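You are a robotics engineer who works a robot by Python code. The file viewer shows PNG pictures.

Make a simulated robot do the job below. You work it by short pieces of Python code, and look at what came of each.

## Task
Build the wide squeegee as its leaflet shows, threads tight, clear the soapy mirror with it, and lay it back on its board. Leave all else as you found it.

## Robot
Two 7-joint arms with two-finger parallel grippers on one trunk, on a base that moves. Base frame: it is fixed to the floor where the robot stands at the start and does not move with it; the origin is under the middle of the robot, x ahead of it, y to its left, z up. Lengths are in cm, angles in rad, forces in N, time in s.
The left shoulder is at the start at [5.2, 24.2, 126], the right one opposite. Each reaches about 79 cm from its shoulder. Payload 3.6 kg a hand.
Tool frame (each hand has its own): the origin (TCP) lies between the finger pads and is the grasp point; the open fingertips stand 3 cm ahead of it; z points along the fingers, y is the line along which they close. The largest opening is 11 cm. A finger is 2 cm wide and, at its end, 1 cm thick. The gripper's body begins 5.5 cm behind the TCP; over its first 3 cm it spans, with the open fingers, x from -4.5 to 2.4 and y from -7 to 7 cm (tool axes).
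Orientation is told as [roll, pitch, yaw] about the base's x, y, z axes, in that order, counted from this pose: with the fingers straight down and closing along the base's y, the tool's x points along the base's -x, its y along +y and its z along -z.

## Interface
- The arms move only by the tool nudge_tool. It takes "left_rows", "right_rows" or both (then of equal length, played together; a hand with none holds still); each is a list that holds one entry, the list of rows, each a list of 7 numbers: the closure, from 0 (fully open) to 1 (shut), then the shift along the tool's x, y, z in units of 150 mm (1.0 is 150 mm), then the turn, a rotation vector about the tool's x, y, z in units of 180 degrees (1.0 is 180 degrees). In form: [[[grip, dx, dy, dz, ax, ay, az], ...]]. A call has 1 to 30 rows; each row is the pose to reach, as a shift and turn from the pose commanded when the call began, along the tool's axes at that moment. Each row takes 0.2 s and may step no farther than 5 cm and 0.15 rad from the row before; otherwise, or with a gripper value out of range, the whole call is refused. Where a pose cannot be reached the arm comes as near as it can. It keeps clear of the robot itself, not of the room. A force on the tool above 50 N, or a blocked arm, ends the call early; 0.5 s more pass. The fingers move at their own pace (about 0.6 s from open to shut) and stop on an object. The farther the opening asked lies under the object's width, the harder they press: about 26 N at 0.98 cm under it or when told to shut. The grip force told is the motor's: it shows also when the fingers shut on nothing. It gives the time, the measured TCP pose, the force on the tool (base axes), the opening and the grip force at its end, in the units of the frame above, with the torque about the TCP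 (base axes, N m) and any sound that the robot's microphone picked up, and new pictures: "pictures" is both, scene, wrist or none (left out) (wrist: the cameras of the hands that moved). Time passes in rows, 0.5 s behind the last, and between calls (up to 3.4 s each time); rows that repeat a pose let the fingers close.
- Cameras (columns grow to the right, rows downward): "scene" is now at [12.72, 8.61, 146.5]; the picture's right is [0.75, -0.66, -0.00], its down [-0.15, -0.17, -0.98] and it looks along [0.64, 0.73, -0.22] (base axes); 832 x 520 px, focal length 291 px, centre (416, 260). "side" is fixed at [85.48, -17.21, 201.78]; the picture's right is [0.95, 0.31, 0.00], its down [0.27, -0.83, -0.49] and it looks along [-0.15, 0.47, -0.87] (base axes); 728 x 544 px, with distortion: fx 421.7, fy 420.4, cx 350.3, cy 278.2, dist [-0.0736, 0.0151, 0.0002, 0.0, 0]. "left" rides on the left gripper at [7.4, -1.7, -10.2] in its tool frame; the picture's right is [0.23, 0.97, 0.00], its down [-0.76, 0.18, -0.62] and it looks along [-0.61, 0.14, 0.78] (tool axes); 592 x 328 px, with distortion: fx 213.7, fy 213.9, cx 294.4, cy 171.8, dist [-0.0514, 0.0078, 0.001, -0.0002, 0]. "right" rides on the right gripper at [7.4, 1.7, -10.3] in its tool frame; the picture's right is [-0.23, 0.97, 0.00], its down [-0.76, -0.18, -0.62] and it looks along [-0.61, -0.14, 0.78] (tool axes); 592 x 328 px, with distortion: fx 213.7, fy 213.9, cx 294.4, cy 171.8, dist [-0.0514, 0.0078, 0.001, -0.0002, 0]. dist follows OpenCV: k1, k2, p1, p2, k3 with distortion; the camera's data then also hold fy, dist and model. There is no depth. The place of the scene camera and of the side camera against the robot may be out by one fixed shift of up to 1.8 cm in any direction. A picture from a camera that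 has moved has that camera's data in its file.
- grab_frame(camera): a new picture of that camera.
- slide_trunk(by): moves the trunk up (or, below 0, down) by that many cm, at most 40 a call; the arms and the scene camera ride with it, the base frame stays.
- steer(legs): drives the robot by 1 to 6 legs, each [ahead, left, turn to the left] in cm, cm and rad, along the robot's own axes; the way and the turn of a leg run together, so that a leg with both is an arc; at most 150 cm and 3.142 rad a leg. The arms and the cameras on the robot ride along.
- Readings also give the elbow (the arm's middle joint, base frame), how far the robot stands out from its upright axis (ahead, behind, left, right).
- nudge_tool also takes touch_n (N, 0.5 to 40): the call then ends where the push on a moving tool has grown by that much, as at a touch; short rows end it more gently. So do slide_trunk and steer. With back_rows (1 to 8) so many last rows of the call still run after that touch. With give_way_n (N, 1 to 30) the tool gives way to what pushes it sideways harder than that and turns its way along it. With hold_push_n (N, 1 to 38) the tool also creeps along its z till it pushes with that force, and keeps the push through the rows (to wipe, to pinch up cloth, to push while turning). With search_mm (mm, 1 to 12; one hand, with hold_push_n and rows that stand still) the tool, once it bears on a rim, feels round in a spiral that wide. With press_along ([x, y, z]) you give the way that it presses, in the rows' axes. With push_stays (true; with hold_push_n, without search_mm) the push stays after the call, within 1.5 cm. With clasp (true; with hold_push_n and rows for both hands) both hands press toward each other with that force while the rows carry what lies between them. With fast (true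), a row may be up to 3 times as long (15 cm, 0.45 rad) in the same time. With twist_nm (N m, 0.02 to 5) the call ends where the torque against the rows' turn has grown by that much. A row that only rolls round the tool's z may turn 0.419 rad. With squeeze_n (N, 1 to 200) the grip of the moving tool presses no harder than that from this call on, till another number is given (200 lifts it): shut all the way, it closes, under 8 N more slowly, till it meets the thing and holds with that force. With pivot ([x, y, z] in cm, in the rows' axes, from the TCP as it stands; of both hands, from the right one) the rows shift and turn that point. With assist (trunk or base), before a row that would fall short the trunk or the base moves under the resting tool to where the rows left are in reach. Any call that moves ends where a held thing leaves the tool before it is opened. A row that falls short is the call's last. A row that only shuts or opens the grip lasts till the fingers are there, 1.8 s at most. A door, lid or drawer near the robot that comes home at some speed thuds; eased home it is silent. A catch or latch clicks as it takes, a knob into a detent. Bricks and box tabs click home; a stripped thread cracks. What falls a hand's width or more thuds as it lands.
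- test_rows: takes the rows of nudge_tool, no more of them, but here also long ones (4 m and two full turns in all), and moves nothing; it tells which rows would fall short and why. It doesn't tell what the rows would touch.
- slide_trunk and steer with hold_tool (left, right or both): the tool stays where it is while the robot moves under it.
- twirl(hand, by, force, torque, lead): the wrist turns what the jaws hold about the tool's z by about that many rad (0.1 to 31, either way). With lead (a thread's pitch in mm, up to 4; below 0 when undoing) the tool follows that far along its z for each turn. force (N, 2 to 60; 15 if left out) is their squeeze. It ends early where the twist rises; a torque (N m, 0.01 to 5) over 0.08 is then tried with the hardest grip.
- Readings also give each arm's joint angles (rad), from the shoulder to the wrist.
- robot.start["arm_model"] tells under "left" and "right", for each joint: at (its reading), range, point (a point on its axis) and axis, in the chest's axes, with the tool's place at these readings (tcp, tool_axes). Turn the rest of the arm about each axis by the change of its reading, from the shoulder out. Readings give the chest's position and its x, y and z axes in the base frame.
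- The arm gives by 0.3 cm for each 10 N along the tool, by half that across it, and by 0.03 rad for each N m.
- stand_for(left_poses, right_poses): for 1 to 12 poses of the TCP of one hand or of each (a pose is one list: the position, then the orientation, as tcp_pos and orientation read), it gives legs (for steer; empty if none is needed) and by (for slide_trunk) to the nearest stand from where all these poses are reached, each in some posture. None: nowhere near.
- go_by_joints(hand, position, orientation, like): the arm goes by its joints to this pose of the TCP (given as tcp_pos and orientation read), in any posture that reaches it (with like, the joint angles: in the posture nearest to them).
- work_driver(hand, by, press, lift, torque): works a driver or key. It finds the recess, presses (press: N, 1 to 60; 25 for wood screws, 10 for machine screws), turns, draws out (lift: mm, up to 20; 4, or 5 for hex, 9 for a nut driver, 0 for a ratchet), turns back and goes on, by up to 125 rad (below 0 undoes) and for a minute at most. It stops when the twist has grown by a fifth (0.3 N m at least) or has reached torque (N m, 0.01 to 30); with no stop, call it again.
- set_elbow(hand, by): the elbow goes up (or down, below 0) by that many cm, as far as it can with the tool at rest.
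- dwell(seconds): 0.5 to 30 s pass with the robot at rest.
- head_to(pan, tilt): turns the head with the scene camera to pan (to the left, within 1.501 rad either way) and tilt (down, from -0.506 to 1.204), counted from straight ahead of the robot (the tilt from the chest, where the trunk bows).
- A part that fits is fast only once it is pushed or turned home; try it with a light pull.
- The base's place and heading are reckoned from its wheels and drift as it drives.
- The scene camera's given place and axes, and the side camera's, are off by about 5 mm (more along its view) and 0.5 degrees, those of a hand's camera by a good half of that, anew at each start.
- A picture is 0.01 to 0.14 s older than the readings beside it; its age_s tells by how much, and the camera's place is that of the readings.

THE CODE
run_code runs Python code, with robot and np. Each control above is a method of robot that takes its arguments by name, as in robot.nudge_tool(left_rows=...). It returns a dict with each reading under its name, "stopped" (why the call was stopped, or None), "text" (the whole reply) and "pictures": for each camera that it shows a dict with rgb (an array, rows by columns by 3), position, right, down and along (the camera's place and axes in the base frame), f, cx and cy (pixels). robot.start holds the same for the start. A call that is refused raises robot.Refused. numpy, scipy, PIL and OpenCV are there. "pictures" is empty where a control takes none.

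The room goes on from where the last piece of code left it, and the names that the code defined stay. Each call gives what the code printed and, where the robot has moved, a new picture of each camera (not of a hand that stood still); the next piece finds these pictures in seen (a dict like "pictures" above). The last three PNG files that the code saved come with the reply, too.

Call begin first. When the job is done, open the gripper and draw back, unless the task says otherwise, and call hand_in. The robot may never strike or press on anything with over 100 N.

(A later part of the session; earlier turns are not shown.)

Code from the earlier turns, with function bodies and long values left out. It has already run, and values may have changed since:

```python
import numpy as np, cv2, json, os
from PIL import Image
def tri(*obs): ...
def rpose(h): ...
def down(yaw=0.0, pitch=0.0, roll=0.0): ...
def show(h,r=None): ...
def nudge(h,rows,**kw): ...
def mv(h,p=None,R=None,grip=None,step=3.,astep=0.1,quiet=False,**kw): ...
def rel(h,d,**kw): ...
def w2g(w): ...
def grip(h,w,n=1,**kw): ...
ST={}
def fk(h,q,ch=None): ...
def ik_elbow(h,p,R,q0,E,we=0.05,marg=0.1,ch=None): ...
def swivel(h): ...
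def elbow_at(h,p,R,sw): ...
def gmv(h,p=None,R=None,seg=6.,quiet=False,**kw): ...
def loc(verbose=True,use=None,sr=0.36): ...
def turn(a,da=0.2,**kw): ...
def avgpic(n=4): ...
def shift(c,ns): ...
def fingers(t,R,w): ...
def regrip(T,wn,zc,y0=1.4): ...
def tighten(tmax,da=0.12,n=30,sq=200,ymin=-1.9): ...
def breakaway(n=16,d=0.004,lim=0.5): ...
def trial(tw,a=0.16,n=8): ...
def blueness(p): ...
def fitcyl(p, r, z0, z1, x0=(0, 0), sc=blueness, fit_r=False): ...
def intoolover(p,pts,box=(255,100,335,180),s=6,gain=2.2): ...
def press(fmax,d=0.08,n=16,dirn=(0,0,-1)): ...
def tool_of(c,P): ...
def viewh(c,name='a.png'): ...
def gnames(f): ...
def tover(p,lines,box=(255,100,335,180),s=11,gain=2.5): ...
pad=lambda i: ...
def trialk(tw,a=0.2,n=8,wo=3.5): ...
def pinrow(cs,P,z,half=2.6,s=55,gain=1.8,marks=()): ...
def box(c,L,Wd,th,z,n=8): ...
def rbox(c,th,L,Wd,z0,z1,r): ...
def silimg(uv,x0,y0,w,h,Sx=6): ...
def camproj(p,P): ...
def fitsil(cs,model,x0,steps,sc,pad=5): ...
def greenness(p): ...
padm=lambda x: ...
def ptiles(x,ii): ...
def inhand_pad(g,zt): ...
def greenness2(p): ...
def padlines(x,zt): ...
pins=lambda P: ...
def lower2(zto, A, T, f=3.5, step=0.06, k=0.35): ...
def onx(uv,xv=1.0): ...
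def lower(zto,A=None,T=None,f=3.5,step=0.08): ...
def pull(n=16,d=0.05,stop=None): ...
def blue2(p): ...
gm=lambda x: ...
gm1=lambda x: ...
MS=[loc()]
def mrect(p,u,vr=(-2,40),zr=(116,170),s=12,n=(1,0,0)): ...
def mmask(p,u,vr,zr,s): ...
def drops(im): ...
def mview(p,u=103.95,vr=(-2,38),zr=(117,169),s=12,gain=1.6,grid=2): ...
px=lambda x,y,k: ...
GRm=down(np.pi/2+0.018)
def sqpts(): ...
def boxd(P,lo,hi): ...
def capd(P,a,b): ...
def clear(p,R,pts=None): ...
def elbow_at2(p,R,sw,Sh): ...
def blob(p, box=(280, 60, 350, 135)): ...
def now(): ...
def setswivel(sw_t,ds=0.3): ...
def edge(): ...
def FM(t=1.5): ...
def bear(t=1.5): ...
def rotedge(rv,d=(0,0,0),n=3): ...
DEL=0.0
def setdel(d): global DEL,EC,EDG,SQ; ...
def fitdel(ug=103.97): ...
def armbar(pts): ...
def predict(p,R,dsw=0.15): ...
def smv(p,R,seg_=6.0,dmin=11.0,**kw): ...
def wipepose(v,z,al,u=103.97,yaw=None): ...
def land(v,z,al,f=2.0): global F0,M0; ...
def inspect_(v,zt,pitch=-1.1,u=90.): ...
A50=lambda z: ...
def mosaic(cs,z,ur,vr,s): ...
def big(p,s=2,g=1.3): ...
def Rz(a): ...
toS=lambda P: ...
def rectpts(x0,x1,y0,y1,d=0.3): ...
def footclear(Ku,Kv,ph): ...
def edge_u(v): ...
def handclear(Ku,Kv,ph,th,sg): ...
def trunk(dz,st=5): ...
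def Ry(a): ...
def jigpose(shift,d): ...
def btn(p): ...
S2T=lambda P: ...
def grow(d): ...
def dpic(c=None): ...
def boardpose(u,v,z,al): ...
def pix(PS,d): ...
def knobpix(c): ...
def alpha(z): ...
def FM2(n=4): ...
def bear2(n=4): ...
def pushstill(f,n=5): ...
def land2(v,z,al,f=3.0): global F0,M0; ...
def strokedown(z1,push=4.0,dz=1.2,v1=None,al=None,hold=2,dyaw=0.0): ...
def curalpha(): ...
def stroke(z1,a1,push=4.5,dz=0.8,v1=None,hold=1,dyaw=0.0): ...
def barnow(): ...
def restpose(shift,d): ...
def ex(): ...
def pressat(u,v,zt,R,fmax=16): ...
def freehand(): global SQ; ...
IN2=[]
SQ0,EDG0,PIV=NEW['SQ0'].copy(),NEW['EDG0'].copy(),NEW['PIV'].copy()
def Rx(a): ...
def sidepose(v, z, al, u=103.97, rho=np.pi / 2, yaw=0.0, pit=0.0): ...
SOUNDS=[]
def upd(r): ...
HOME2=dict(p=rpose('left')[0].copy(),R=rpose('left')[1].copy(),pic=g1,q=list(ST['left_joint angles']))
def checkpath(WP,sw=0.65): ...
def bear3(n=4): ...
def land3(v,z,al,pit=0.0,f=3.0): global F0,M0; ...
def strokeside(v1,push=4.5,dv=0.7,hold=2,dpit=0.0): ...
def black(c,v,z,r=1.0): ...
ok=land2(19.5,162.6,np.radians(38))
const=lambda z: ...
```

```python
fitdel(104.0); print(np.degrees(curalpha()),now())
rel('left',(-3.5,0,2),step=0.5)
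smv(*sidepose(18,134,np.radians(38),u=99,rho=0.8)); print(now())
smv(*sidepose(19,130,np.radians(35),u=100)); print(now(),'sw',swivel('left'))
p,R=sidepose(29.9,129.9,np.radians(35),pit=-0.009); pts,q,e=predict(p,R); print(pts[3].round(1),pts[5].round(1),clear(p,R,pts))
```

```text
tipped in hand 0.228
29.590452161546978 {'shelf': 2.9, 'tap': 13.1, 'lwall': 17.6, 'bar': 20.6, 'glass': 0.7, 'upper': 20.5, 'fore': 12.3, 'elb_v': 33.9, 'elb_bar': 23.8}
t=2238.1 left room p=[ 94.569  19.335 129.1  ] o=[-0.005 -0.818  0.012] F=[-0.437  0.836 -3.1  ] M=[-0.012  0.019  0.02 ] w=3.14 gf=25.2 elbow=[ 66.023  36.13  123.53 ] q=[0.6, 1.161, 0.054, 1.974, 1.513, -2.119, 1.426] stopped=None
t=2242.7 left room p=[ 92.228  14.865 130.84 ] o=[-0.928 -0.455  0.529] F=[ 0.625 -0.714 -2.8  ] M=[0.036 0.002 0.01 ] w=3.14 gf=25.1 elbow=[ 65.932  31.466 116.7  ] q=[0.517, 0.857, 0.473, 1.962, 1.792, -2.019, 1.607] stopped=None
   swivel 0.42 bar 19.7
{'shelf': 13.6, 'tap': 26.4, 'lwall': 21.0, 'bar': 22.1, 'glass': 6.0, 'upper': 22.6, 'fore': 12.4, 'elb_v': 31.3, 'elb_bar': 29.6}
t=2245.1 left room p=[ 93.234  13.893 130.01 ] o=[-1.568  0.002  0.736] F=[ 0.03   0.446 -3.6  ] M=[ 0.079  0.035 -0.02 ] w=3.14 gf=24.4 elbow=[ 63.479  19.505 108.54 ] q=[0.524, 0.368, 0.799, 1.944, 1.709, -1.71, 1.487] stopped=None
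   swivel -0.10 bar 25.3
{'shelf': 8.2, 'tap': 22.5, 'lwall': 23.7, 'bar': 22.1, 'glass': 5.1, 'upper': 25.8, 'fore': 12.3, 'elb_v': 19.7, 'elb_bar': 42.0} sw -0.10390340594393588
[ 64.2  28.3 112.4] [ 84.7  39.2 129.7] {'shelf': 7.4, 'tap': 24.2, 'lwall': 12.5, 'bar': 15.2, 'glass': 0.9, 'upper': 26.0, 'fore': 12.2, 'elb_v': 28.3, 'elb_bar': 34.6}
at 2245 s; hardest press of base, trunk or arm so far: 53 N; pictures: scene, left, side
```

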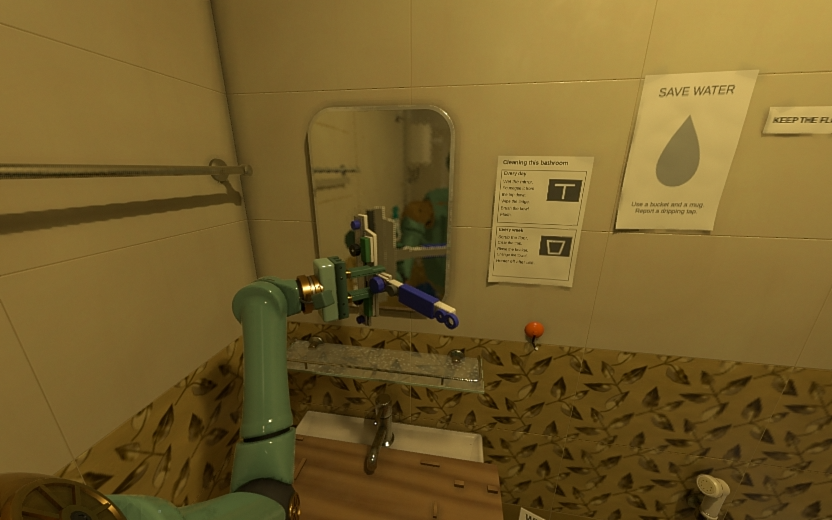

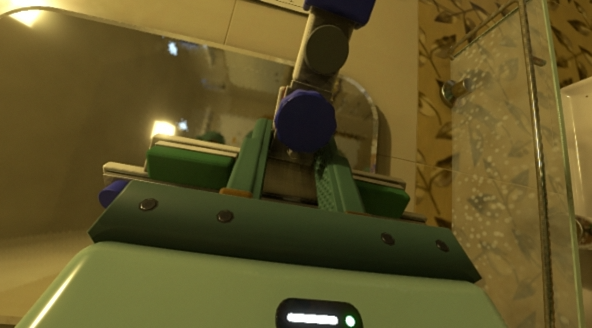

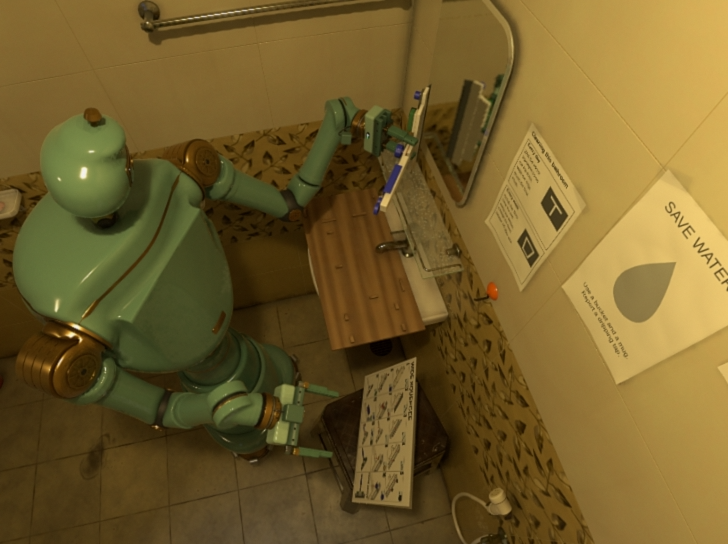

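```python
ok=land3(29.9,129.9,np.radians(35),pit=-0.007)
if ok:
    pushstill(4.5); dF,dM,off=bear3(2); print('sw',swivel('left'),now())
    strokeside(15,push=4.6); dF,dM,off=bear3(3); print(knobpix(loc(False)),'sw',swivel('left'))
    fitdel(104.05)
    strokeside(-0.5,push=4.6,dpit=float(np.clip(-0.003*off,-0.008,0.008))); bear3(2); print(knobpix(loc(False)),'sw',swivel('left'))
    rel('left',(-4,0,0),step=0.5)
```

```text
t=2247.8 left room p=[ 94.991  24.883 129.98 ] o=[-1.577 -0.003  0.731] F=[-0.012  1.166 -3.5  ] M=[0.015 0.026 0.06 ] w=3.14 gf=24.9 elbow=[ 64.064  26.14  111.33 ] q=[0.503, 0.59, 0.963, 1.648, 1.963, -1.806, 1.361] stopped=None
   swivel -0.07 bar 21.4
touch True [[104.26, 30.24, 117.97], [104.11, 30.19, 141.85]]
dF [-3.5  1.4 -0.1] Mpinch [0.07 0.07 0.27] bears at z offset -2.0 edge [[104.24, 30.16, 117.79], [104.16, 30.15, 141.66]]
sw -0.08810370436558936 {'shelf': 7.2, 'tap': 24.1, 'lwall': 12.3, 'bar': 15.3, 'glass': 0.7, 'upper': 24.1, 'fore': 12.3, 'elb_v': 26.4, 'elb_bar': 35.0}
t=2262.3 left room p=[ 97.989  10.041 129.77 ] o=[-1.573 -0.006  0.733] F=[-4.088  0.541 -3.1  ] M=[0.1  0.15 0.26] w=3.14 gf=25.4 elbow=[ 65.409  18.189 109.72 ] q=[0.613, 0.363, 0.654, 1.782, 1.567, -1.548, 1.353] stopped=None
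edge [[104.64, 14.91, 117.87], [104.49, 14.86, 141.75]] {'shelf': 7.3, 'tap': 22.3, 'lwall': 27.5, 'bar': 25.3, 'glass': 0.4, 'upper': 28.5, 'fore': 12.2, 'elb_v': 18.0, 'elb_bar': 41.5}
dF [-4.9  0.9  1.1] Mpinch [0.07 0.06 0.33] bears at z offset -0.9 edge [[104.64, 14.92, 117.86], [104.49, 14.86, 141.74]]
[305.7, 117.6, 2775] sw -0.08679917823503586
tipped in hand 0.307
t=2269.4 left room p=[ 98.455  -5.682 129.84 ] o=[-1.569 -0.005  0.735] F=[-3.496  1.353 -3.2  ] M=[0.12  0.126 0.3  ] w=3.15 gf=25.2 elbow=[ 64.544   8.682 109.91 ] q=[0.716, 0.101, 0.38, 1.778, 1.129, -1.328, 1.353] stopped=None
edge [[104.54, -0.41, 117.93], [104.48, -0.52, 141.8]] {'shelf': 7.4, 'tap': 25.5, 'lwall': 43.2, 'bar': 39.2, 'glass': 0.3, 'upper': 30.6, 'fore': 11.8, 'elb_v': 8.6, 'elb_bar': 46.8}
dF [-3.7  1.8  0.4] Mpinch [0.12 0.14 0.33] bears at z offset -3.6 edge [[104.54, -0.43, 117.93], [104.48, -0.54, 141.8]]
[305.7, 115.7, 2748] sw -0.15670493938637076
t=2273.1 left room p=[ 94.544  -5.651 129.85 ] o=[-1.573 -0.007  0.729] F=[ 0.095  0.756 -2.6  ] M=[0.046 0.019 0.03 ] w=3.14 gf=24.7 elbow=[ 62.374   8.875 108.11 ] q=[0.634, 0.077, 0.365, 1.946, 1.126, -1.384, 1.449] stopped=None
at 2273 s; hardest press of base, trunk or arm so far: 53 N; pictures: scene, left, side
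```

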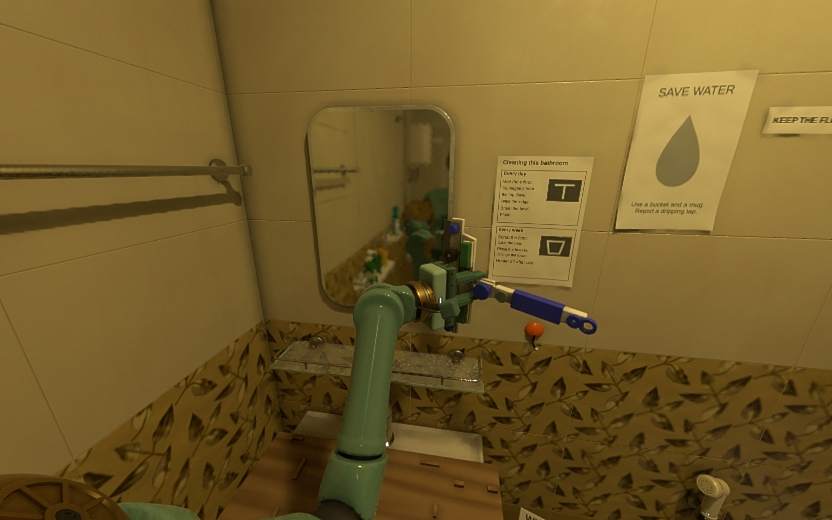

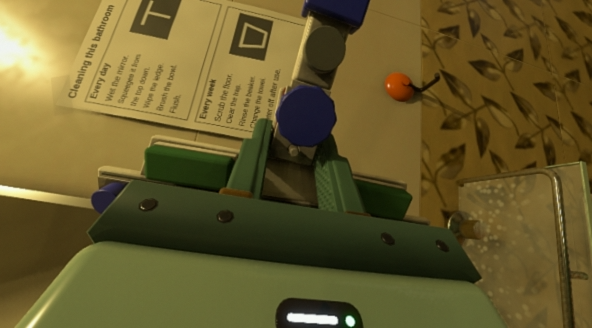

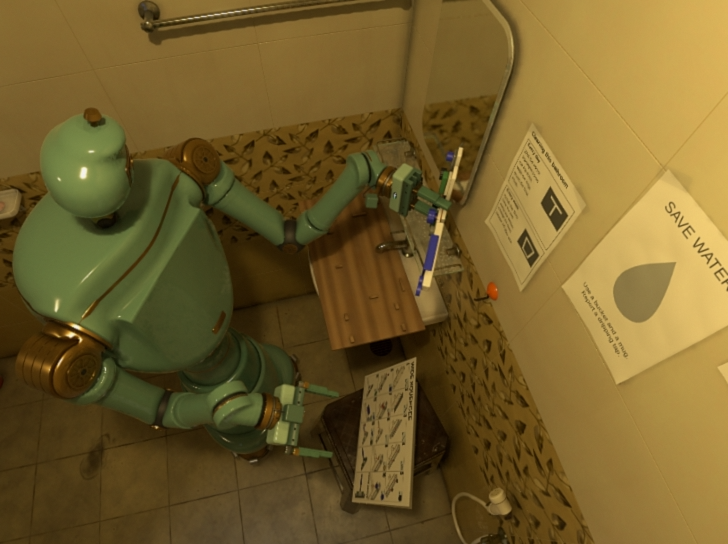

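```python
setdel(0.35)
WP=[sidepose(15,131,np.radians(36),u=98),sidepose(17,132,np.radians(38),u=98,rho=0.8),((87,18,124),down(0.0,-0.75)),((83,20,114),down(0.0,-0.55)),((79,21,105),down(0.1,-0.3)),((75.5,22,99),down(0.6,0.15)),restpose((-3,0,8),DEL)]
checkpath(WP,0.7)
```

```text
[ 93.    2.4 130.4] [ 0.33  0.83  0.19  1.99  1.43 -0.81  1.59] e 0.00 elb [ 63.  32. 113.] low 117.9 {'shelf': 8.8, 'tap': 23.5, 'glass': 5.7, 'lwall': 34.8, 'upper': 34.2, 'fore': 11.5}
[ 91.5  10.5 131. ] [ 0.1   0.88  0.52  1.95  1.9  -0.94  1.31] e 0.00 elb [ 59.  36. 114.] low 118.5 {'shelf': 9.9, 'tap': 23.6, 'glass': 7.0, 'lwall': 26.6, 'upper': 33.6, 'fore': 11.5}
[ 91.5  12.2 130. ] [ 0.2   0.98  0.52  1.93  1.89 -1.35  1.43] e 0.00 elb [ 61.  36. 117.] low 118.6 {'shelf': 10.0, 'tap': 23.8, 'glass': 7.0, 'lwall': 23.1, 'upper': 28.8, 'fore': 11.5}
[ 91.4  13.9 129. ] [ 0.38  1.05  0.4   1.91  1.9  -1.77  1.52] e 0.00 elb [ 64.  36. 120.] low 113.9 {'shelf': 11.8, 'tap': 25.7, 'glass': 7.1, 'lwall': 21.7, 'upper': 24.2, 'fore': 11.5}
[ 89.2  16.  126.5] [ 0.37  1.01  0.39  2.09  1.8  -2.14  1.62] e 0.00 elb [ 64.  35. 119.] low 106.9 {'shelf': 10.8, 'tap': 18.1, 'glass': 9.3, 'lwall': 20.2, 'upper': 21.2, 'fore': 11.5}
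[ 87.  18. 124.] [ 0.34  0.93  0.32  2.27  1.7  -2.55  1.7 ] e 0.00 elb [ 63.  34. 116.] low 103.0 {'shelf': 10.3, 'tap': 15.8, 'glass': 12.1, 'lwall': 19.0, 'upper': 15.5, 'fore': 11.4}
[ 85.  19. 119.] [ 0.16  0.86  0.42  2.3   1.68 -2.53  1.66] e 0.00 elb [ 60.  34. 114.] low 98.9 {'shelf': 10.3, 'tap': 16.9, 'glass': 13.7, 'lwall': 18.0, 'upper': 15.5, 'fore': 11.4}
[ 83.  20. 114.] [ 0.01  0.78  0.48  2.31  1.63 -2.47  1.58] e 0.00 elb [ 57.  35. 111.] low 94.9 {'shelf': 8.9, 'tap': 17.2, 'glass': 15.4, 'lwall': 17.0, 'upper': 15.8, 'fore': 11.5}
[ 81.   20.5 109.5] [-0.07  0.71  0.47  2.29  1.64 -2.51  1.63] e 0.00 elb [ 54.  34. 110.] low 92.0 {'shelf': 6.7, 'tap': 15.8, 'glass': 16.6, 'lwall': 16.2, 'upper': 15.5, 'fore': 11.4}
[ 79.  21. 105.] [-0.13  0.65  0.45  2.24  1.62 -2.52  1.65] e 0.00 elb [ 52.  34. 108.] low 89.4 {'shelf': 5.5, 'tap': 13.4, 'glass': 17.8, 'lwall': 15.5, 'upper': 15.6, 'fore': 11.4}
[ 77.2  21.5 102. ] [-0.11  0.64  0.43  2.12  1.91 -2.74  2.06] e 0.00 elb [ 53.  33. 108.] low 90.3 {'shelf': 4.8, 'tap': 9.4, 'glass': 16.8, 'lwall': 14.1, 'upper': 15.6, 'fore': 10.5}
[75.5 22.  99. ] [-0.12  0.65  0.43  1.98  2.13 -2.81  2.36] e 0.00 elb [ 52.  34. 108.] low 91.9 {'shelf': 7.8, 'tap': 5.4, 'glass': 16.7, 'lwall': 13.2, 'upper': 13.1, 'fore': 9.1}
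[77.  26.2 96.5] [-0.17  0.61  0.59  1.81  1.9  -2.51  2.35] e 0.00 elb [ 51.  34. 108.] low 91.2 {'shelf': 6.8, 'tap': 8.8, 'glass': 13.4, 'lwall': 11.0, 'upper': 12.7, 'fore': 8.8}
[78.4 30.4 94. ] [-0.2   0.59  0.71  1.64  1.76 -2.23  2.43] e 0.00 elb [ 50.  34. 108.] low 90.7 {'shelf': 7.6, 'tap': 8.8, 'glass': 13.3, 'lwall': 10.9, 'upper': 14.0, 'fore': 9.6}
at 2273 s; hardest press of base, trunk or arm so far: 53 N; pictures: none, as the robot has not moved
```

```python
WP[5]=((76.5,23,97),down(0.7,0.1))
for p,R in WP: smv(p,R); print(now())
upd(robot.head_to(pan=0.55,tilt=1.05))
c=loc(False); print(knobpix(c))
p,R=restpose((0.1,-0.2,3.0),DEL); smv(p,R); c=loc(False); print(knobpix(c),now())
```

```text
t=2277.1 left room p=[ 91.484  10.352 130.92 ] o=[-1.572  0.003  0.589] F=[ 0.262  1.238 -3.8  ] M=[ 0.04  -0.012  0.01 ] w=3.14 gf=25.0 elbow=[ 62.971  22.851 108.73 ] q=[0.456, 0.459, 0.679, 1.957, 1.82, -1.604, 1.501] stopped=None
   swivel 0.07 bar 25.8
{'shelf': 9.8, 'tap': 23.5, 'lwall': 26.7, 'bar': 23.9, 'glass': 7.0, 'upper': 25.9, 'fore': 11.5, 'elb_v': 22.6, 'elb_bar': 40.4}
t=2280.4 left room p=[ 91.106  14.039 128.91 ] o=[-0.877 -0.379  0.428] F=[-0.741  0.318 -3.4  ] M=[ 0.067 -0.004  0.   ] w=3.14 gf=25.2 elbow=[ 64.999  33.276 117.49 ] q=[0.443, 0.937, 0.436, 1.927, 1.899, -1.946, 1.585] stopped=None
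   swivel 0.55 bar 20.1
{'shelf': 11.7, 'tap': 25.7, 'lwall': 21.6, 'bar': 23.6, 'glass': 7.3, 'upper': 22.3, 'fore': 11.4, 'elb_v': 33.5, 'elb_bar': 27.9}
t=2285.6 left room p=[ 87.074  18.116 124.08 ] o=[ 0.01  -0.753 -0.01 ] F=[ 0.143 -0.547 -3.2  ] M=[-0.009  0.063  0.   ] w=3.14 gf=25.2 elbow=[ 62.726  35.825 118.04 ] q=[0.288, 1.012, 0.319, 2.274, 1.667, -2.428, 1.677] stopped=None
   swivel 0.80 bar 26.8
{'shelf': 10.2, 'tap': 15.8, 'lwall': 18.9, 'bar': 23.3, 'glass': 12.0, 'upper': 17.5, 'fore': 11.5, 'elb_v': 35.8, 'elb_bar': 27.0}
t=2289.6 left room p=[ 82.888  20.21  113.9  ] o=[-0.01  -0.553  0.001] F=[-0.39  -0.467 -3.1  ] M=[-0.012  0.019 -0.03 ] w=3.14 gf=25.5 elbow=[ 56.397  35.743 111.84 ] q=[-0.035, 0.803, 0.497, 2.323, 1.614, -2.412, 1.559] stopped=None
   swivel 0.74 bar 30.4
{'shelf': 9.0, 'tap': 17.3, 'lwall': 16.8, 'bar': 29.0, 'glass': 15.5, 'upper': 16.8, 'fore': 11.5, 'elb_v': 35.5, 'elb_bar': 33.1}
t=2293.0 left room p=[ 78.97   20.999 104.9  ] o=[ 0.001 -0.303  0.095] F=[ 1.008  0.336 -3.9  ] M=[-0.01  -0.017  0.   ] w=3.14 gf=24.9 elbow=[ 52.166  35.348 109.97 ] q=[-0.18, 0.71, 0.438, 2.248, 1.59, -2.416, 1.625] stopped=None
   swivel 0.78 bar 32.1
{'shelf': 5.5, 'tap': 13.4, 'lwall': 15.5, 'bar': 36.3, 'glass': 17.9, 'upper': 17.5, 'fore': 11.5, 'elb_v': 35.4, 'elb_bar': 34.9}
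t=2295.7 left room p=[76.608 22.962 97.14 ] o=[0.001 0.101 0.696] F=[-0.539  0.663 -3.6  ] M=[ 0.007 -0.027 -0.02 ] w=3.14 gf=25.4 elbow=[ 52.103  36.011 110.65 ] q=[-0.209, 0.747, 0.377, 1.937, 1.808, -2.374, 2.126] stopped=None
   swivel 0.89 bar 32.0
{'shelf': 7.8, 'tap': 4.3, 'lwall': 12.3, 'bar': 43.5, 'glass': 14.9, 'upper': 15.1, 'fore': 10.6, 'elb_v': 36.1, 'elb_bar': 34.1}
t=2300.0 left room p=[78.428 30.38  93.95 ] o=[0.009 0.323 1.59 ] F=[-0.886 -0.524 -2.3  ] M=[-0.017  0.01   0.03 ] w=3.14 gf=25.0 elbow=[ 49.7   34.66 108.67] q=[-0.223, 0.611, 0.696, 1.635, 1.758, -2.194, 2.424] stopped=None
   swivel 0.74 bar 32.2
{'shelf': 7.5, 'tap': 8.9, 'lwall': 10.9, 'bar': 45.6, 'glass': 13.3, 'upper': 14.4, 'fore': 9.8, 'elb_v': 34.8, 'elb_bar': 36.3}
[305.5, 116.7, 2819]
t=2302.7 left room p=[81.763 30.257 89.12 ] o=[-0.002  0.326  1.592] F=[-0.232 -0.791 -3.7  ] M=[ 0.04  -0.012  0.03 ] w=3.14 gf=25.3 elbow=[ 53.297  31.324 107.35 ] q=[-0.044, 0.565, 0.641, 1.379, 1.531, -2.066, 2.197] stopped=None
   swivel 0.60 bar 32.3
[305.5, 116.6, 2812] {'shelf': 5.9, 'tap': 5.1, 'lwall': 11.0, 'bar': 50.0, 'glass': 10.0, 'upper': 17.0, 'fore': 11.3, 'elb_v': 31.5, 'elb_bar': 38.4}
at 2303 s; hardest press of base, trunk or arm so far: 53 N; pictures: scene, left, side
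```

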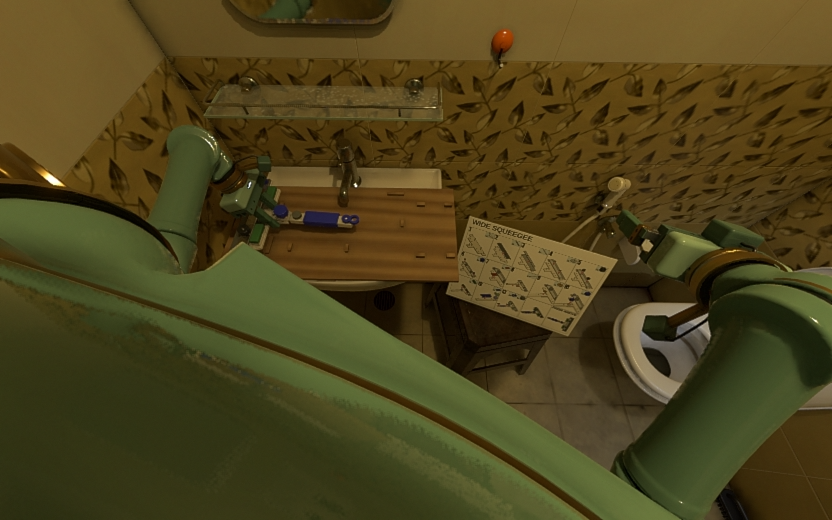

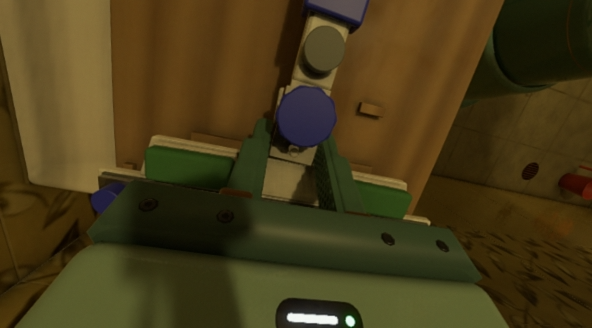

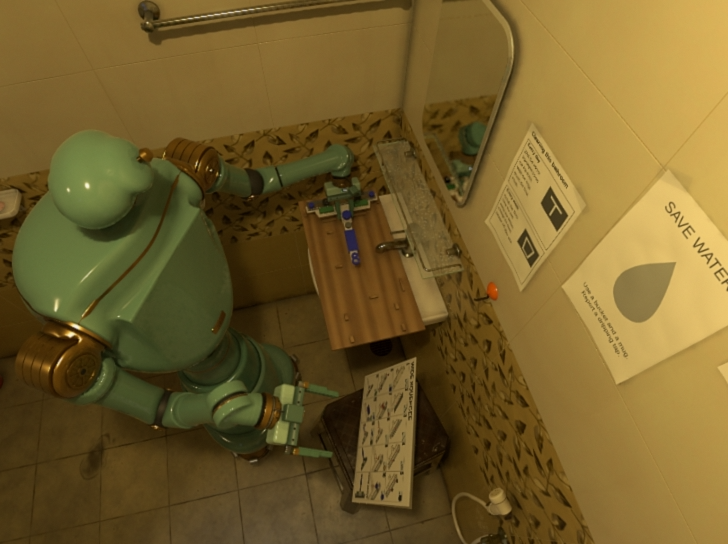

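```python
setdel(0.34)
p,R=restpose((0.1,-0.3,0.9),DEL); mv('left',p,R,step=0.3,touch_n=4)
F0,M0=FM2(2)
r=rel('left',(0,0,-1.3),step=0.05,touch_n=3.5)
F,M=FM2(2); p,R=rpose('left'); print('dF',(F-F0).round(1),'dM',(M-M0).round(2),'pivot lift',(p+R@PIV-HOME2['p']-HOME2['R']@PIV).round(2))
assert r['stopped'] and abs((p+R@PIV-HOME2['p']-HOME2['R']@PIV)[2])<0.3
grip('left',0,squeeze_n=5)
for k in range(2):
    rows=[[1.0,0,0,0,0,float(-0.19*(i+1)/10/np.pi),0] for i in range(10)]
    nudge('left',rows,pivot=[0.0,0.0,2.5]); show('left'); print(knobpix(loc(False)))
c=loc(False); Image.fromarray(big(c,2.5,1.6)).save('a.png')
```

```text
t=2304.7 left room p=[81.487 30.141 86.92 ] o=[0.    0.315 1.592] F=[-0.461 -0.193 -2.9  ] M=[ 0.029 -0.029 -0.02 ] w=3.14 gf=25.2 elbow=[ 52.937  30.631 107.16 ] q=[-0.031, 0.543, 0.627, 1.328, 1.457, -1.993, 2.126] stopped=None
t=2309.8 left room p=[81.501 30.086 86.1  ] o=[0.    0.315 1.592] F=[ 0.756 -0.095 -3.6  ] M=[0.019 0.012 0.01 ] w=3.14 gf=25.1 elbow=[ 53.351  30.644 106.77 ] q=[-0.023, 0.539, 0.62, 1.302, 1.435, -1.967, 2.098] stopped=stopped in row 18 (left hand): the force on the tool changed by as much as was asked; the commanded pose now lies on the row's line, as far along as the tool got
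   >> stopped in row 18 (left hand): the force on the tool changed by as much as was asked; the commanded pose now lies on the row's line, as far along as the tool got
dF [-0.6  0.1  0.3] dM [0.02 0.02 0.01] pivot lift [ 0.05 -0.24  0.2 ]
t=2311.4 left room p=[81.538 30.111 86.26 ] o=[0.    0.315 1.592] F=[ 0.69  -0.404 -2.9  ] M=[ 0.043 -0.025 -0.03 ] w=3.18 gf=6.2 elbow=[ 53.097  30.329 106.79 ] q=[-0.024, 0.538, 0.62, 1.304, 1.435, -1.967, 2.1] stopped=None
t=2313.7 left room p=[81.547 29.63  86.09 ] o=[0.    0.123 1.591] F=[ 0.571  1.172 -2.2  ] M=[-0.062  0.013 -0.02 ] w=3.19 gf=6.8 elbow=[ 52.739  30.411 106.37 ] q=[-0.042, 0.529, 0.525, 1.421, 1.269, -1.965, 2.229] stopped=None
[303.9, 127.8, 2759]
t=2316.0 left room p=[81.494 29.244 86.26 ] o=[ 0.    -0.059  1.591] F=[-0.684 -0.179 -2.8  ] M=[-0.096 -0.025 -0.02 ] w=3.19 gf=6.8 elbow=[ 53.    29.69 106.15] q=[-0.033, 0.524, 0.422, 1.484, 1.112, -2.0, 2.361] stopped=None
[302.2, 138.1, 2638]
at 2316 s; hardest press of base, trunk or arm so far: 53 N; pictures: scene, left, side, a.png
```

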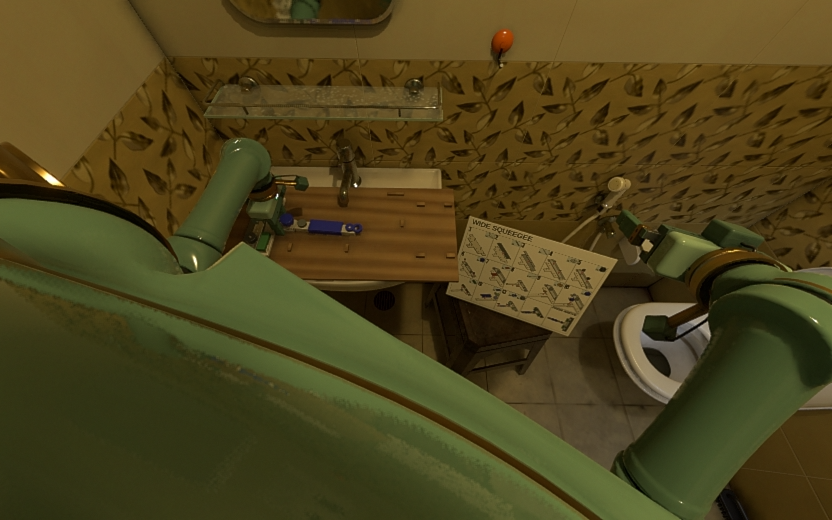

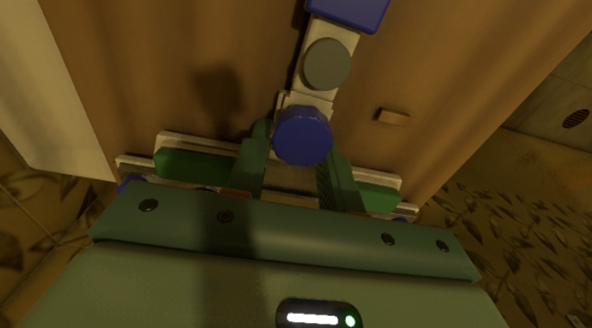

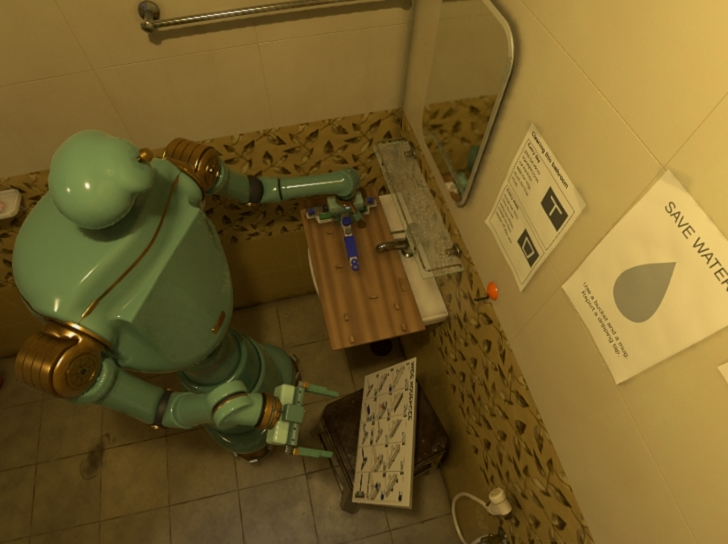

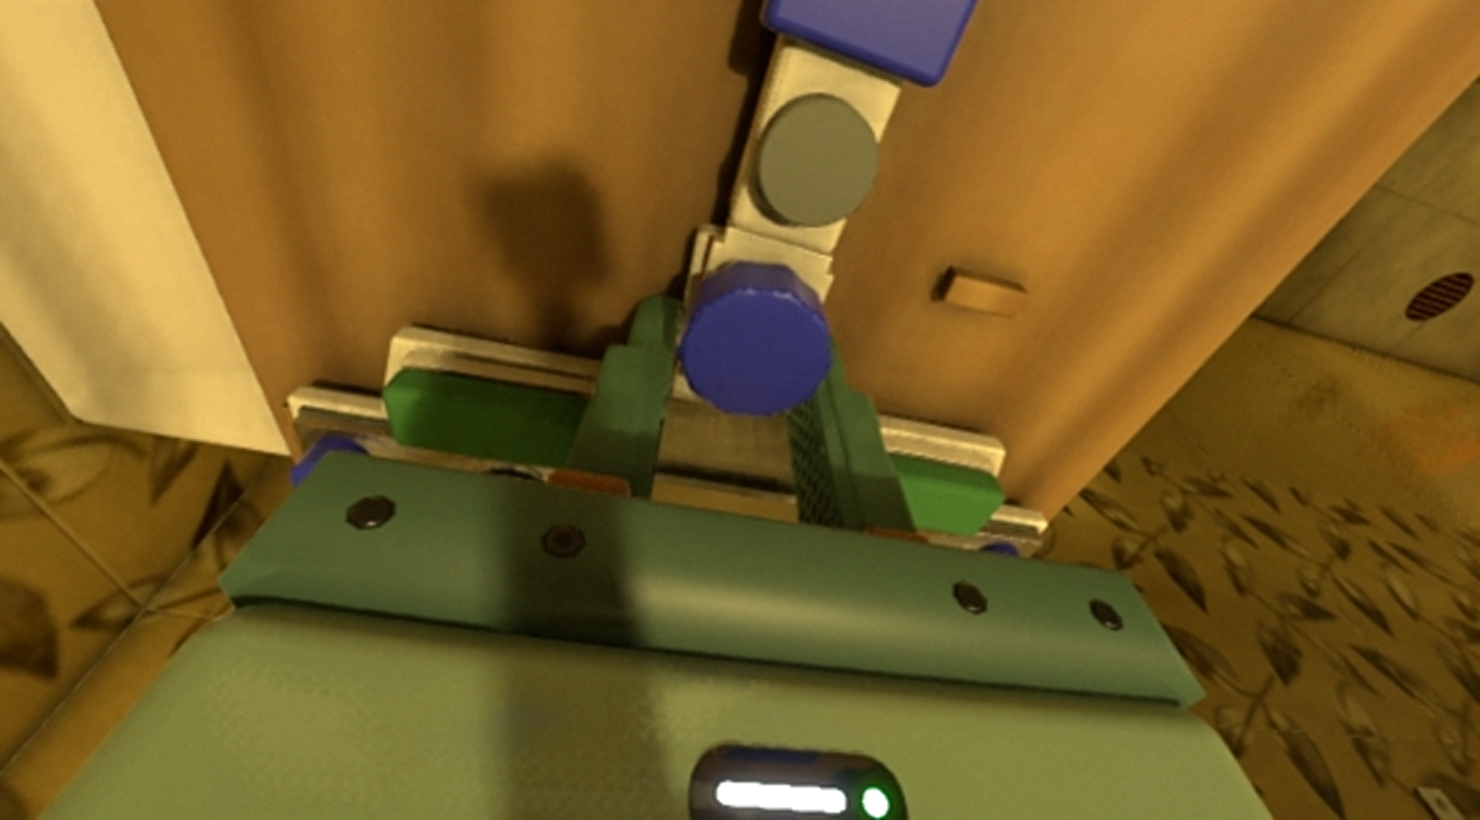

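```python
for i in range(6):
    rel('left',(0,0,-0.07),step=0.035,quiet=True); F,M=FM2(2); print(rpose('left')[0].round(2),F.round(1))
    if F[2]>-1.0: break
grip('left',4.0,n=5)
rel('left',(0,-1.2,0.5),step=0.2,touch_n=5)
gmv('left',(81.55,28.2,92),GRm,grip=w2g(4.3)); c1=loc()
gmv('left',(78,24,93),down(0.0),grip=0); c2=loc(); print(SOUNDS)
Image.fromarray(np.vstack([big(c1,2.2,1.6),big(c2,2.2,1.6)])).save('a.png')
```

```text
[81.47 29.25 86.06] [-0.1  0.2 -2.6]
[81.47 29.25 86.02] [-0.4 -0.2 -2.1]
[81.49 29.24 86.02] [-0.3 -0.2  0.8]
t=2322.8 left room p=[81.479 29.218 86.02 ] o=[ 0.001 -0.062  1.592] F=[-0.158  0.324  0.   ] M=[ 0.012 -0.019  0.01 ] w=3.98 gf=0.0 elbow=[ 52.511  29.884 106.04 ] q=[-0.031, 0.522, 0.421, 1.482, 1.108, -1.998, 2.36] stopped=None
t=2324.7 left room p=[81.39  28.077 86.51 ] o=[ 0.001 -0.062  1.592] F=[ 0.872  0.301 -0.5  ] M=[-0.019 -0.012 -0.04 ] w=3.98 gf=0.1 elbow=[ 52.746  29.236 106.04 ] q=[-0.024, 0.508, 0.41, 1.51, 1.114, -2.032, 2.398] stopped=None
t=2325.5 left room p=[81.561 28.092 91.85 ] o=[-0.001 -0.008  1.584] F=[-0.384 -1.05  -0.6  ] M=[ 0.    0.   -0.03] w=4.29 gf=0.1 elbow=[ 52.696  29.961 106.55 ] q=[-0.026, 0.538, 0.496, 1.644, 1.342, -2.278, 2.536] stopped=None
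loc (reading only) [81.561 28.092 91.85 ] [-0.001 -0.008  1.584]
t=2329.3 left room p=[78.076 23.945 93.15 ] o=[-0.004 -0.001  0.003] F=[ 0.553 -0.44  -0.7  ] M=[-0.01  -0.017  0.   ] w=10.99 gf=0.2 elbow=[ 50.693  33.348 107.96 ] q=[-0.176, 0.625, 0.367, 1.859, 1.485, -2.241, 1.211] stopped=None
loc (reading only) [78.076 23.945 93.15 ] [-0.004 -0.001  0.003]
[]
at 2329 s; hardest press of base, trunk or arm so far: 53 N; pictures: scene, left, side, a.png
```

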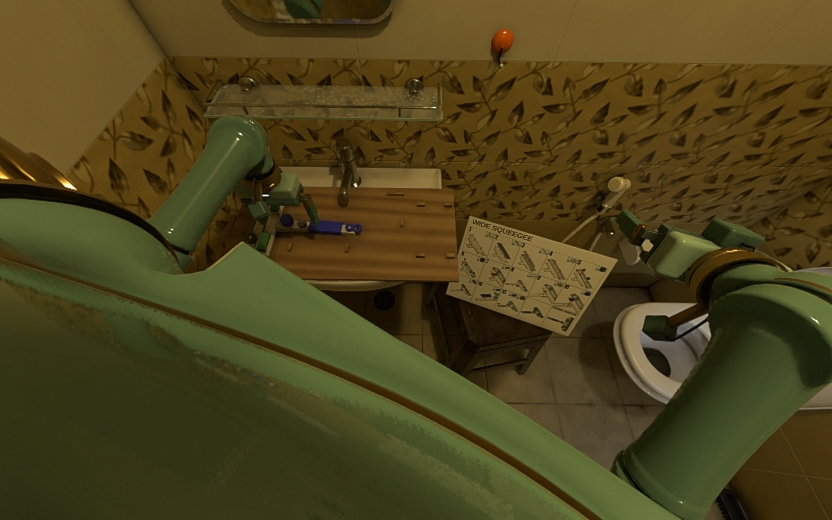

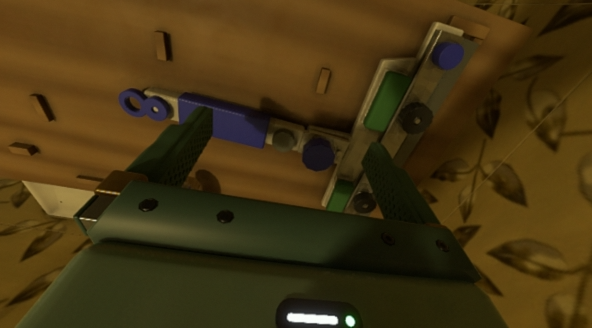

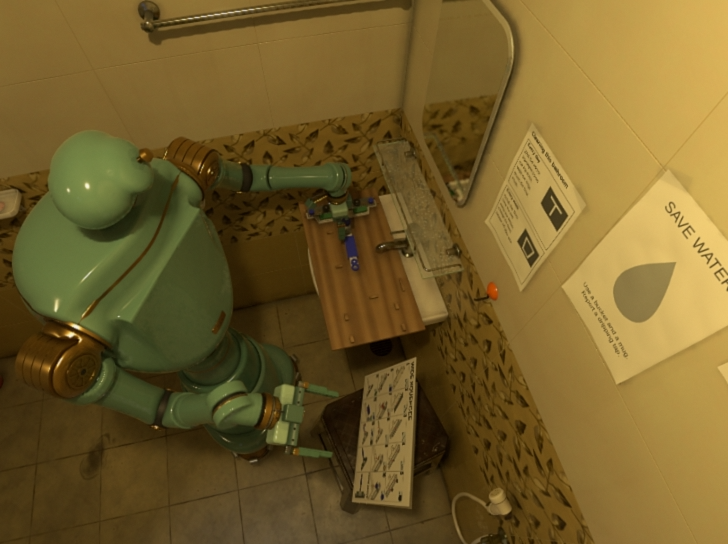

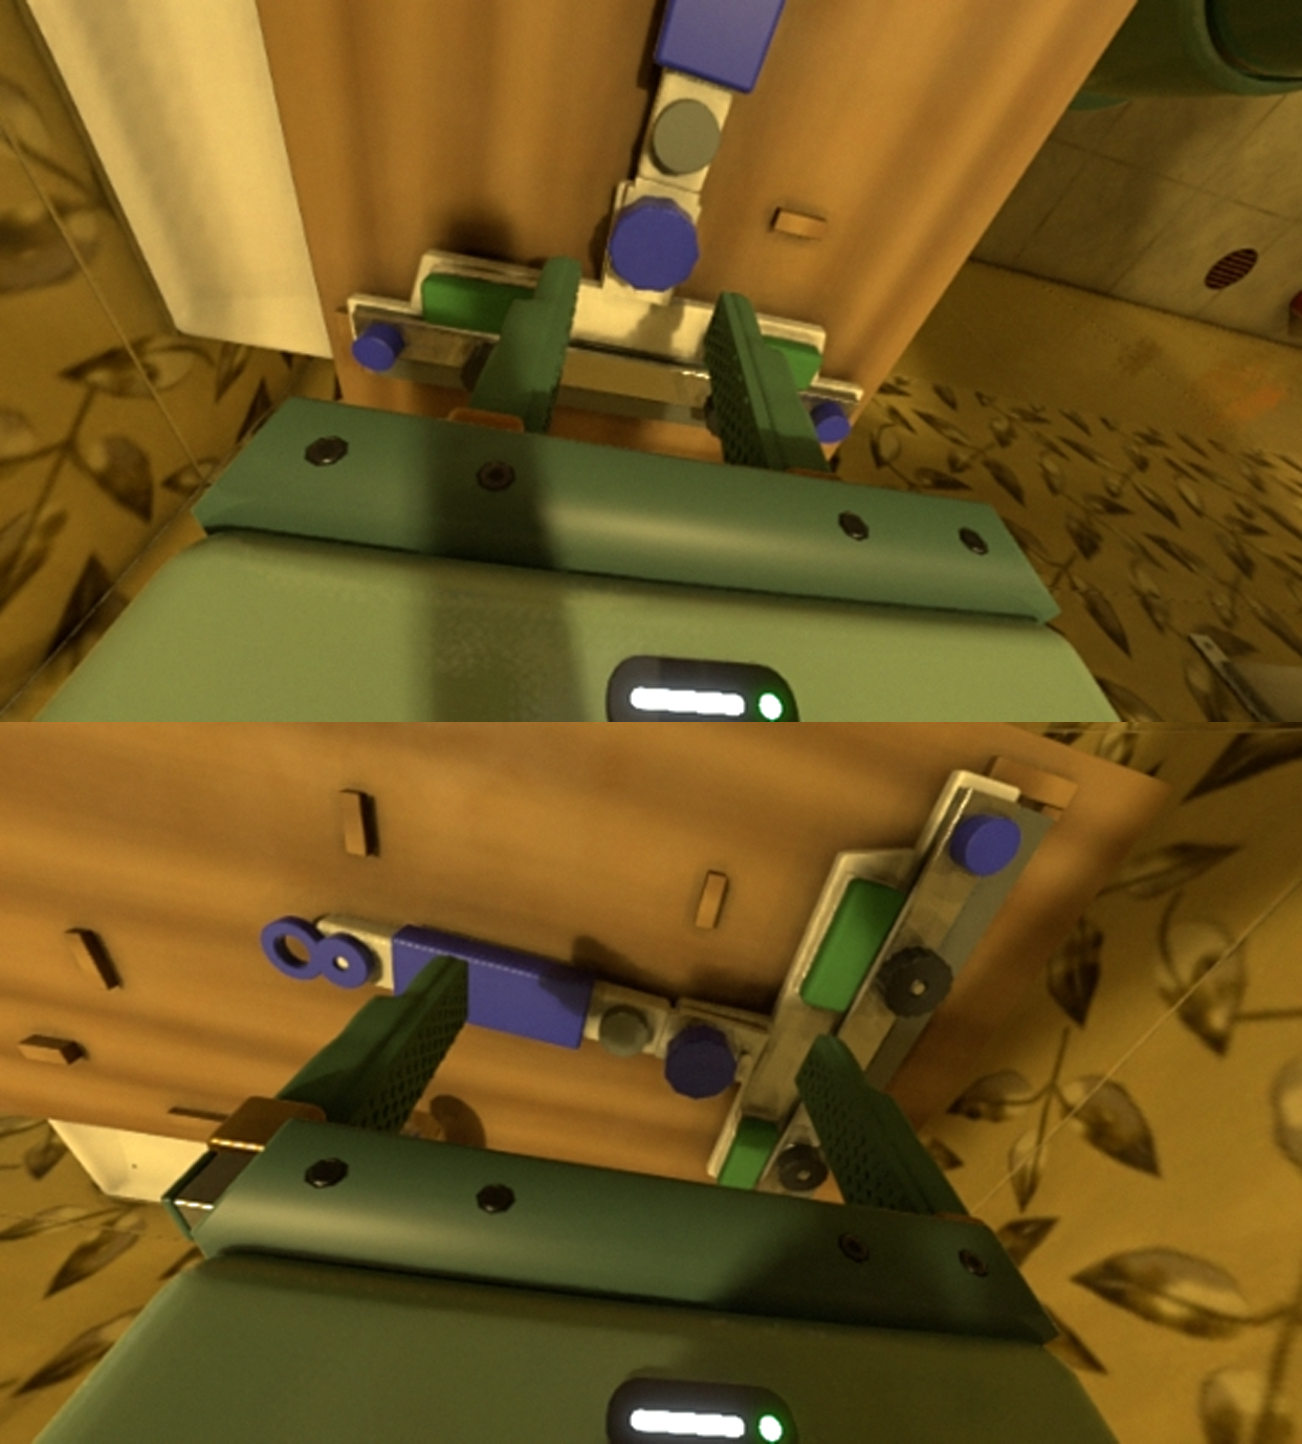

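```python
KP=tri((c1,(654/2.2,244/2.2)),(c2,(700/2.2,(1063-722)/2.2))); print(KP)
freehand()
smv((79,22,104),down(0,-0.4),grip=0); smv((85,20,118),down(0,-0.85))
IN3=[]
for p,R in [((91,27,126),down(0,-1.15)),((91,26,137),down(0,-1.2)),((91,24,148),down(0,-1.25)),((91,23,159),down(0,-1.25)),((91,8,159),down(0,-1.25)),((91,8,148),down(0,-1.25)),((91,8,137),down(0,-1.2)),((91,10,126),down(0,-1.15))]:
    smv(p,R,dmin=12); IN3.append(loc(False))
ims=[mview(c,vr=(-2,32),zr=(c['position'][2]-7,c['position'][2]+9),s=26,gain=1.8) for c in IN3]
Image.fromarray(np.vstack([np.hstack([ims[3],ims[4]]),np.hstack([ims[2],ims[5]])])).save('a.png')
Image.fromarray(np.vstack([np.hstack([ims[1],ims[6]]),np.hstack([ims[0],ims[7]])])).save('b.png')
```

```text
(array([81.448, 27.17 , 86.374]), [0.03, 0.03])
t=2331.9 left room p=[ 79.03   22.169 103.92 ] o=[ 0.002 -0.399  0.001] F=[0.018 1.612 0.2  ] M=[-0.029  0.029  0.01 ] w=10.99 gf=0.0 elbow=[ 49.213  34.679 108.36 ] q=[-0.258, 0.606, 0.52, 2.272, 1.365, -2.201, 1.283] stopped=None
   swivel 0.73 bar 32.3
t=2335.2 left room p=[ 84.954  20.135 118.09 ] o=[ 0.    -0.853 -0.002] F=[ 0.238  0.208 -0.6  ] M=[ 0.009 -0.005  0.03 ] w=10.99 gf=0.1 elbow=[ 55.644  33.785 110.2  ] q=[-0.014, 0.719, 0.532, 2.405, 1.237, -2.159, 1.3] stopped=None
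   swivel 0.64 bar 30.2
t=2338.8 left room p=[ 90.986  27.009 125.93 ] o=[ 0.012 -1.157 -0.008] F=[0.729 0.848 0.2  ] M=[ 0.007 -0.027  0.03 ] w=10.99 gf=0.1 elbow=[ 57.375  32.864 110.59 ] q=[0.091, 0.702, 0.75, 2.232, 1.049, -1.768, 0.806] stopped=None
   swivel 0.46 bar 23.3
t=2341.3 left room p=[ 91.119  26.108 137.09 ] o=[-0.005 -1.201  0.005] F=[-0.288 -0.295  0.2  ] M=[-0.014 -0.004 -0.02 ] w=10.99 gf=0.1 elbow=[ 62.852  36.435 118.91 ] q=[0.305, 1.014, 0.654, 2.173, 1.299, -1.981, 1.077] stopped=None
   swivel 0.56 bar 17.7
t=2344.7 left room p=[ 91.002  24.009 147.88 ] o=[-0.005 -1.255  0.001] F=[ 0.208 -0.238  0.   ] M=[-0.031  0.007  0.01 ] w=10.99 gf=0.1 elbow=[ 64.821  38.747 130.34 ] q=[0.826, 1.346, 0.175, 2.028, 1.478, -1.991, 1.265] stopped=None
   swivel 0.76 bar 13.1
t=2349.8 left room p=[ 91.102  23.209 158.99 ] o=[-0.004 -1.251  0.   ] F=[-0.309  0.065 -0.3  ] M=[ 0.014  0.004 -0.03 ] w=10.99 gf=0.1 elbow=[ 72.259  28.733 136.39 ] q=[1.677, 0.972, -0.23, 1.7, 1.545, -2.534, 1.264] stopped=None
   swivel 0.27 bar 15.5
t=2353.2 left room p=[ 90.857   7.996 158.91 ] o=[ 0.001 -1.25  -0.001] F=[-0.396  0.116 -0.2  ] M=[-0.02  -0.035  0.03 ] w=10.99 gf=0.0 elbow=[ 73.493  22.69  139.85 ] q=[1.84, 0.785, -0.649, 1.705, 1.543, -2.573, 1.646] stopped=None
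   swivel 0.76 bar 22.8
t=2355.9 left room p=[ 90.98    8.086 147.97 ] o=[ 0.019 -1.246 -0.014] F=[-0.446  0.03  -1.   ] M=[-0.022  0.001 -0.02 ] w=10.99 gf=0.0 elbow=[ 72.588  28.088 133.37 ] q=[1.524, 0.99, -0.642, 2.023, 1.47, -2.409, 1.756] stopped=None
   swivel 0.95 bar 22.5
t=2358.2 left room p=[ 91.063   7.933 137.08 ] o=[-0.001 -1.196  0.001] F=[0.369 0.827 1.1  ] M=[ 0.029 -0.029  0.   ] w=10.99 gf=0.1 elbow=[ 70.233  32.041 128.61 ] q=[1.19, 1.131, -0.628, 2.206, 1.283, -2.182, 1.819] stopped=None
   swivel 1.11 bar 24.2
t=2360.8 left room p=[ 91.009   9.68  125.98 ] o=[-0.007 -1.152  0.01 ] F=[-1.699  0.068  0.   ] M=[ 0.009 -0.005  0.03 ] w=10.99 gf=0.0 elbow=[ 66.225  37.147 127.62 ] q=[0.853, 1.314, -0.682, 2.288, 0.976, -1.833, 1.885] stopped=None
   swivel 1.35 bar 24.0
at 2361 s; hardest press of base, trunk or arm so far: 53 N; pictures: scene, left, side, a.png, b.png
```

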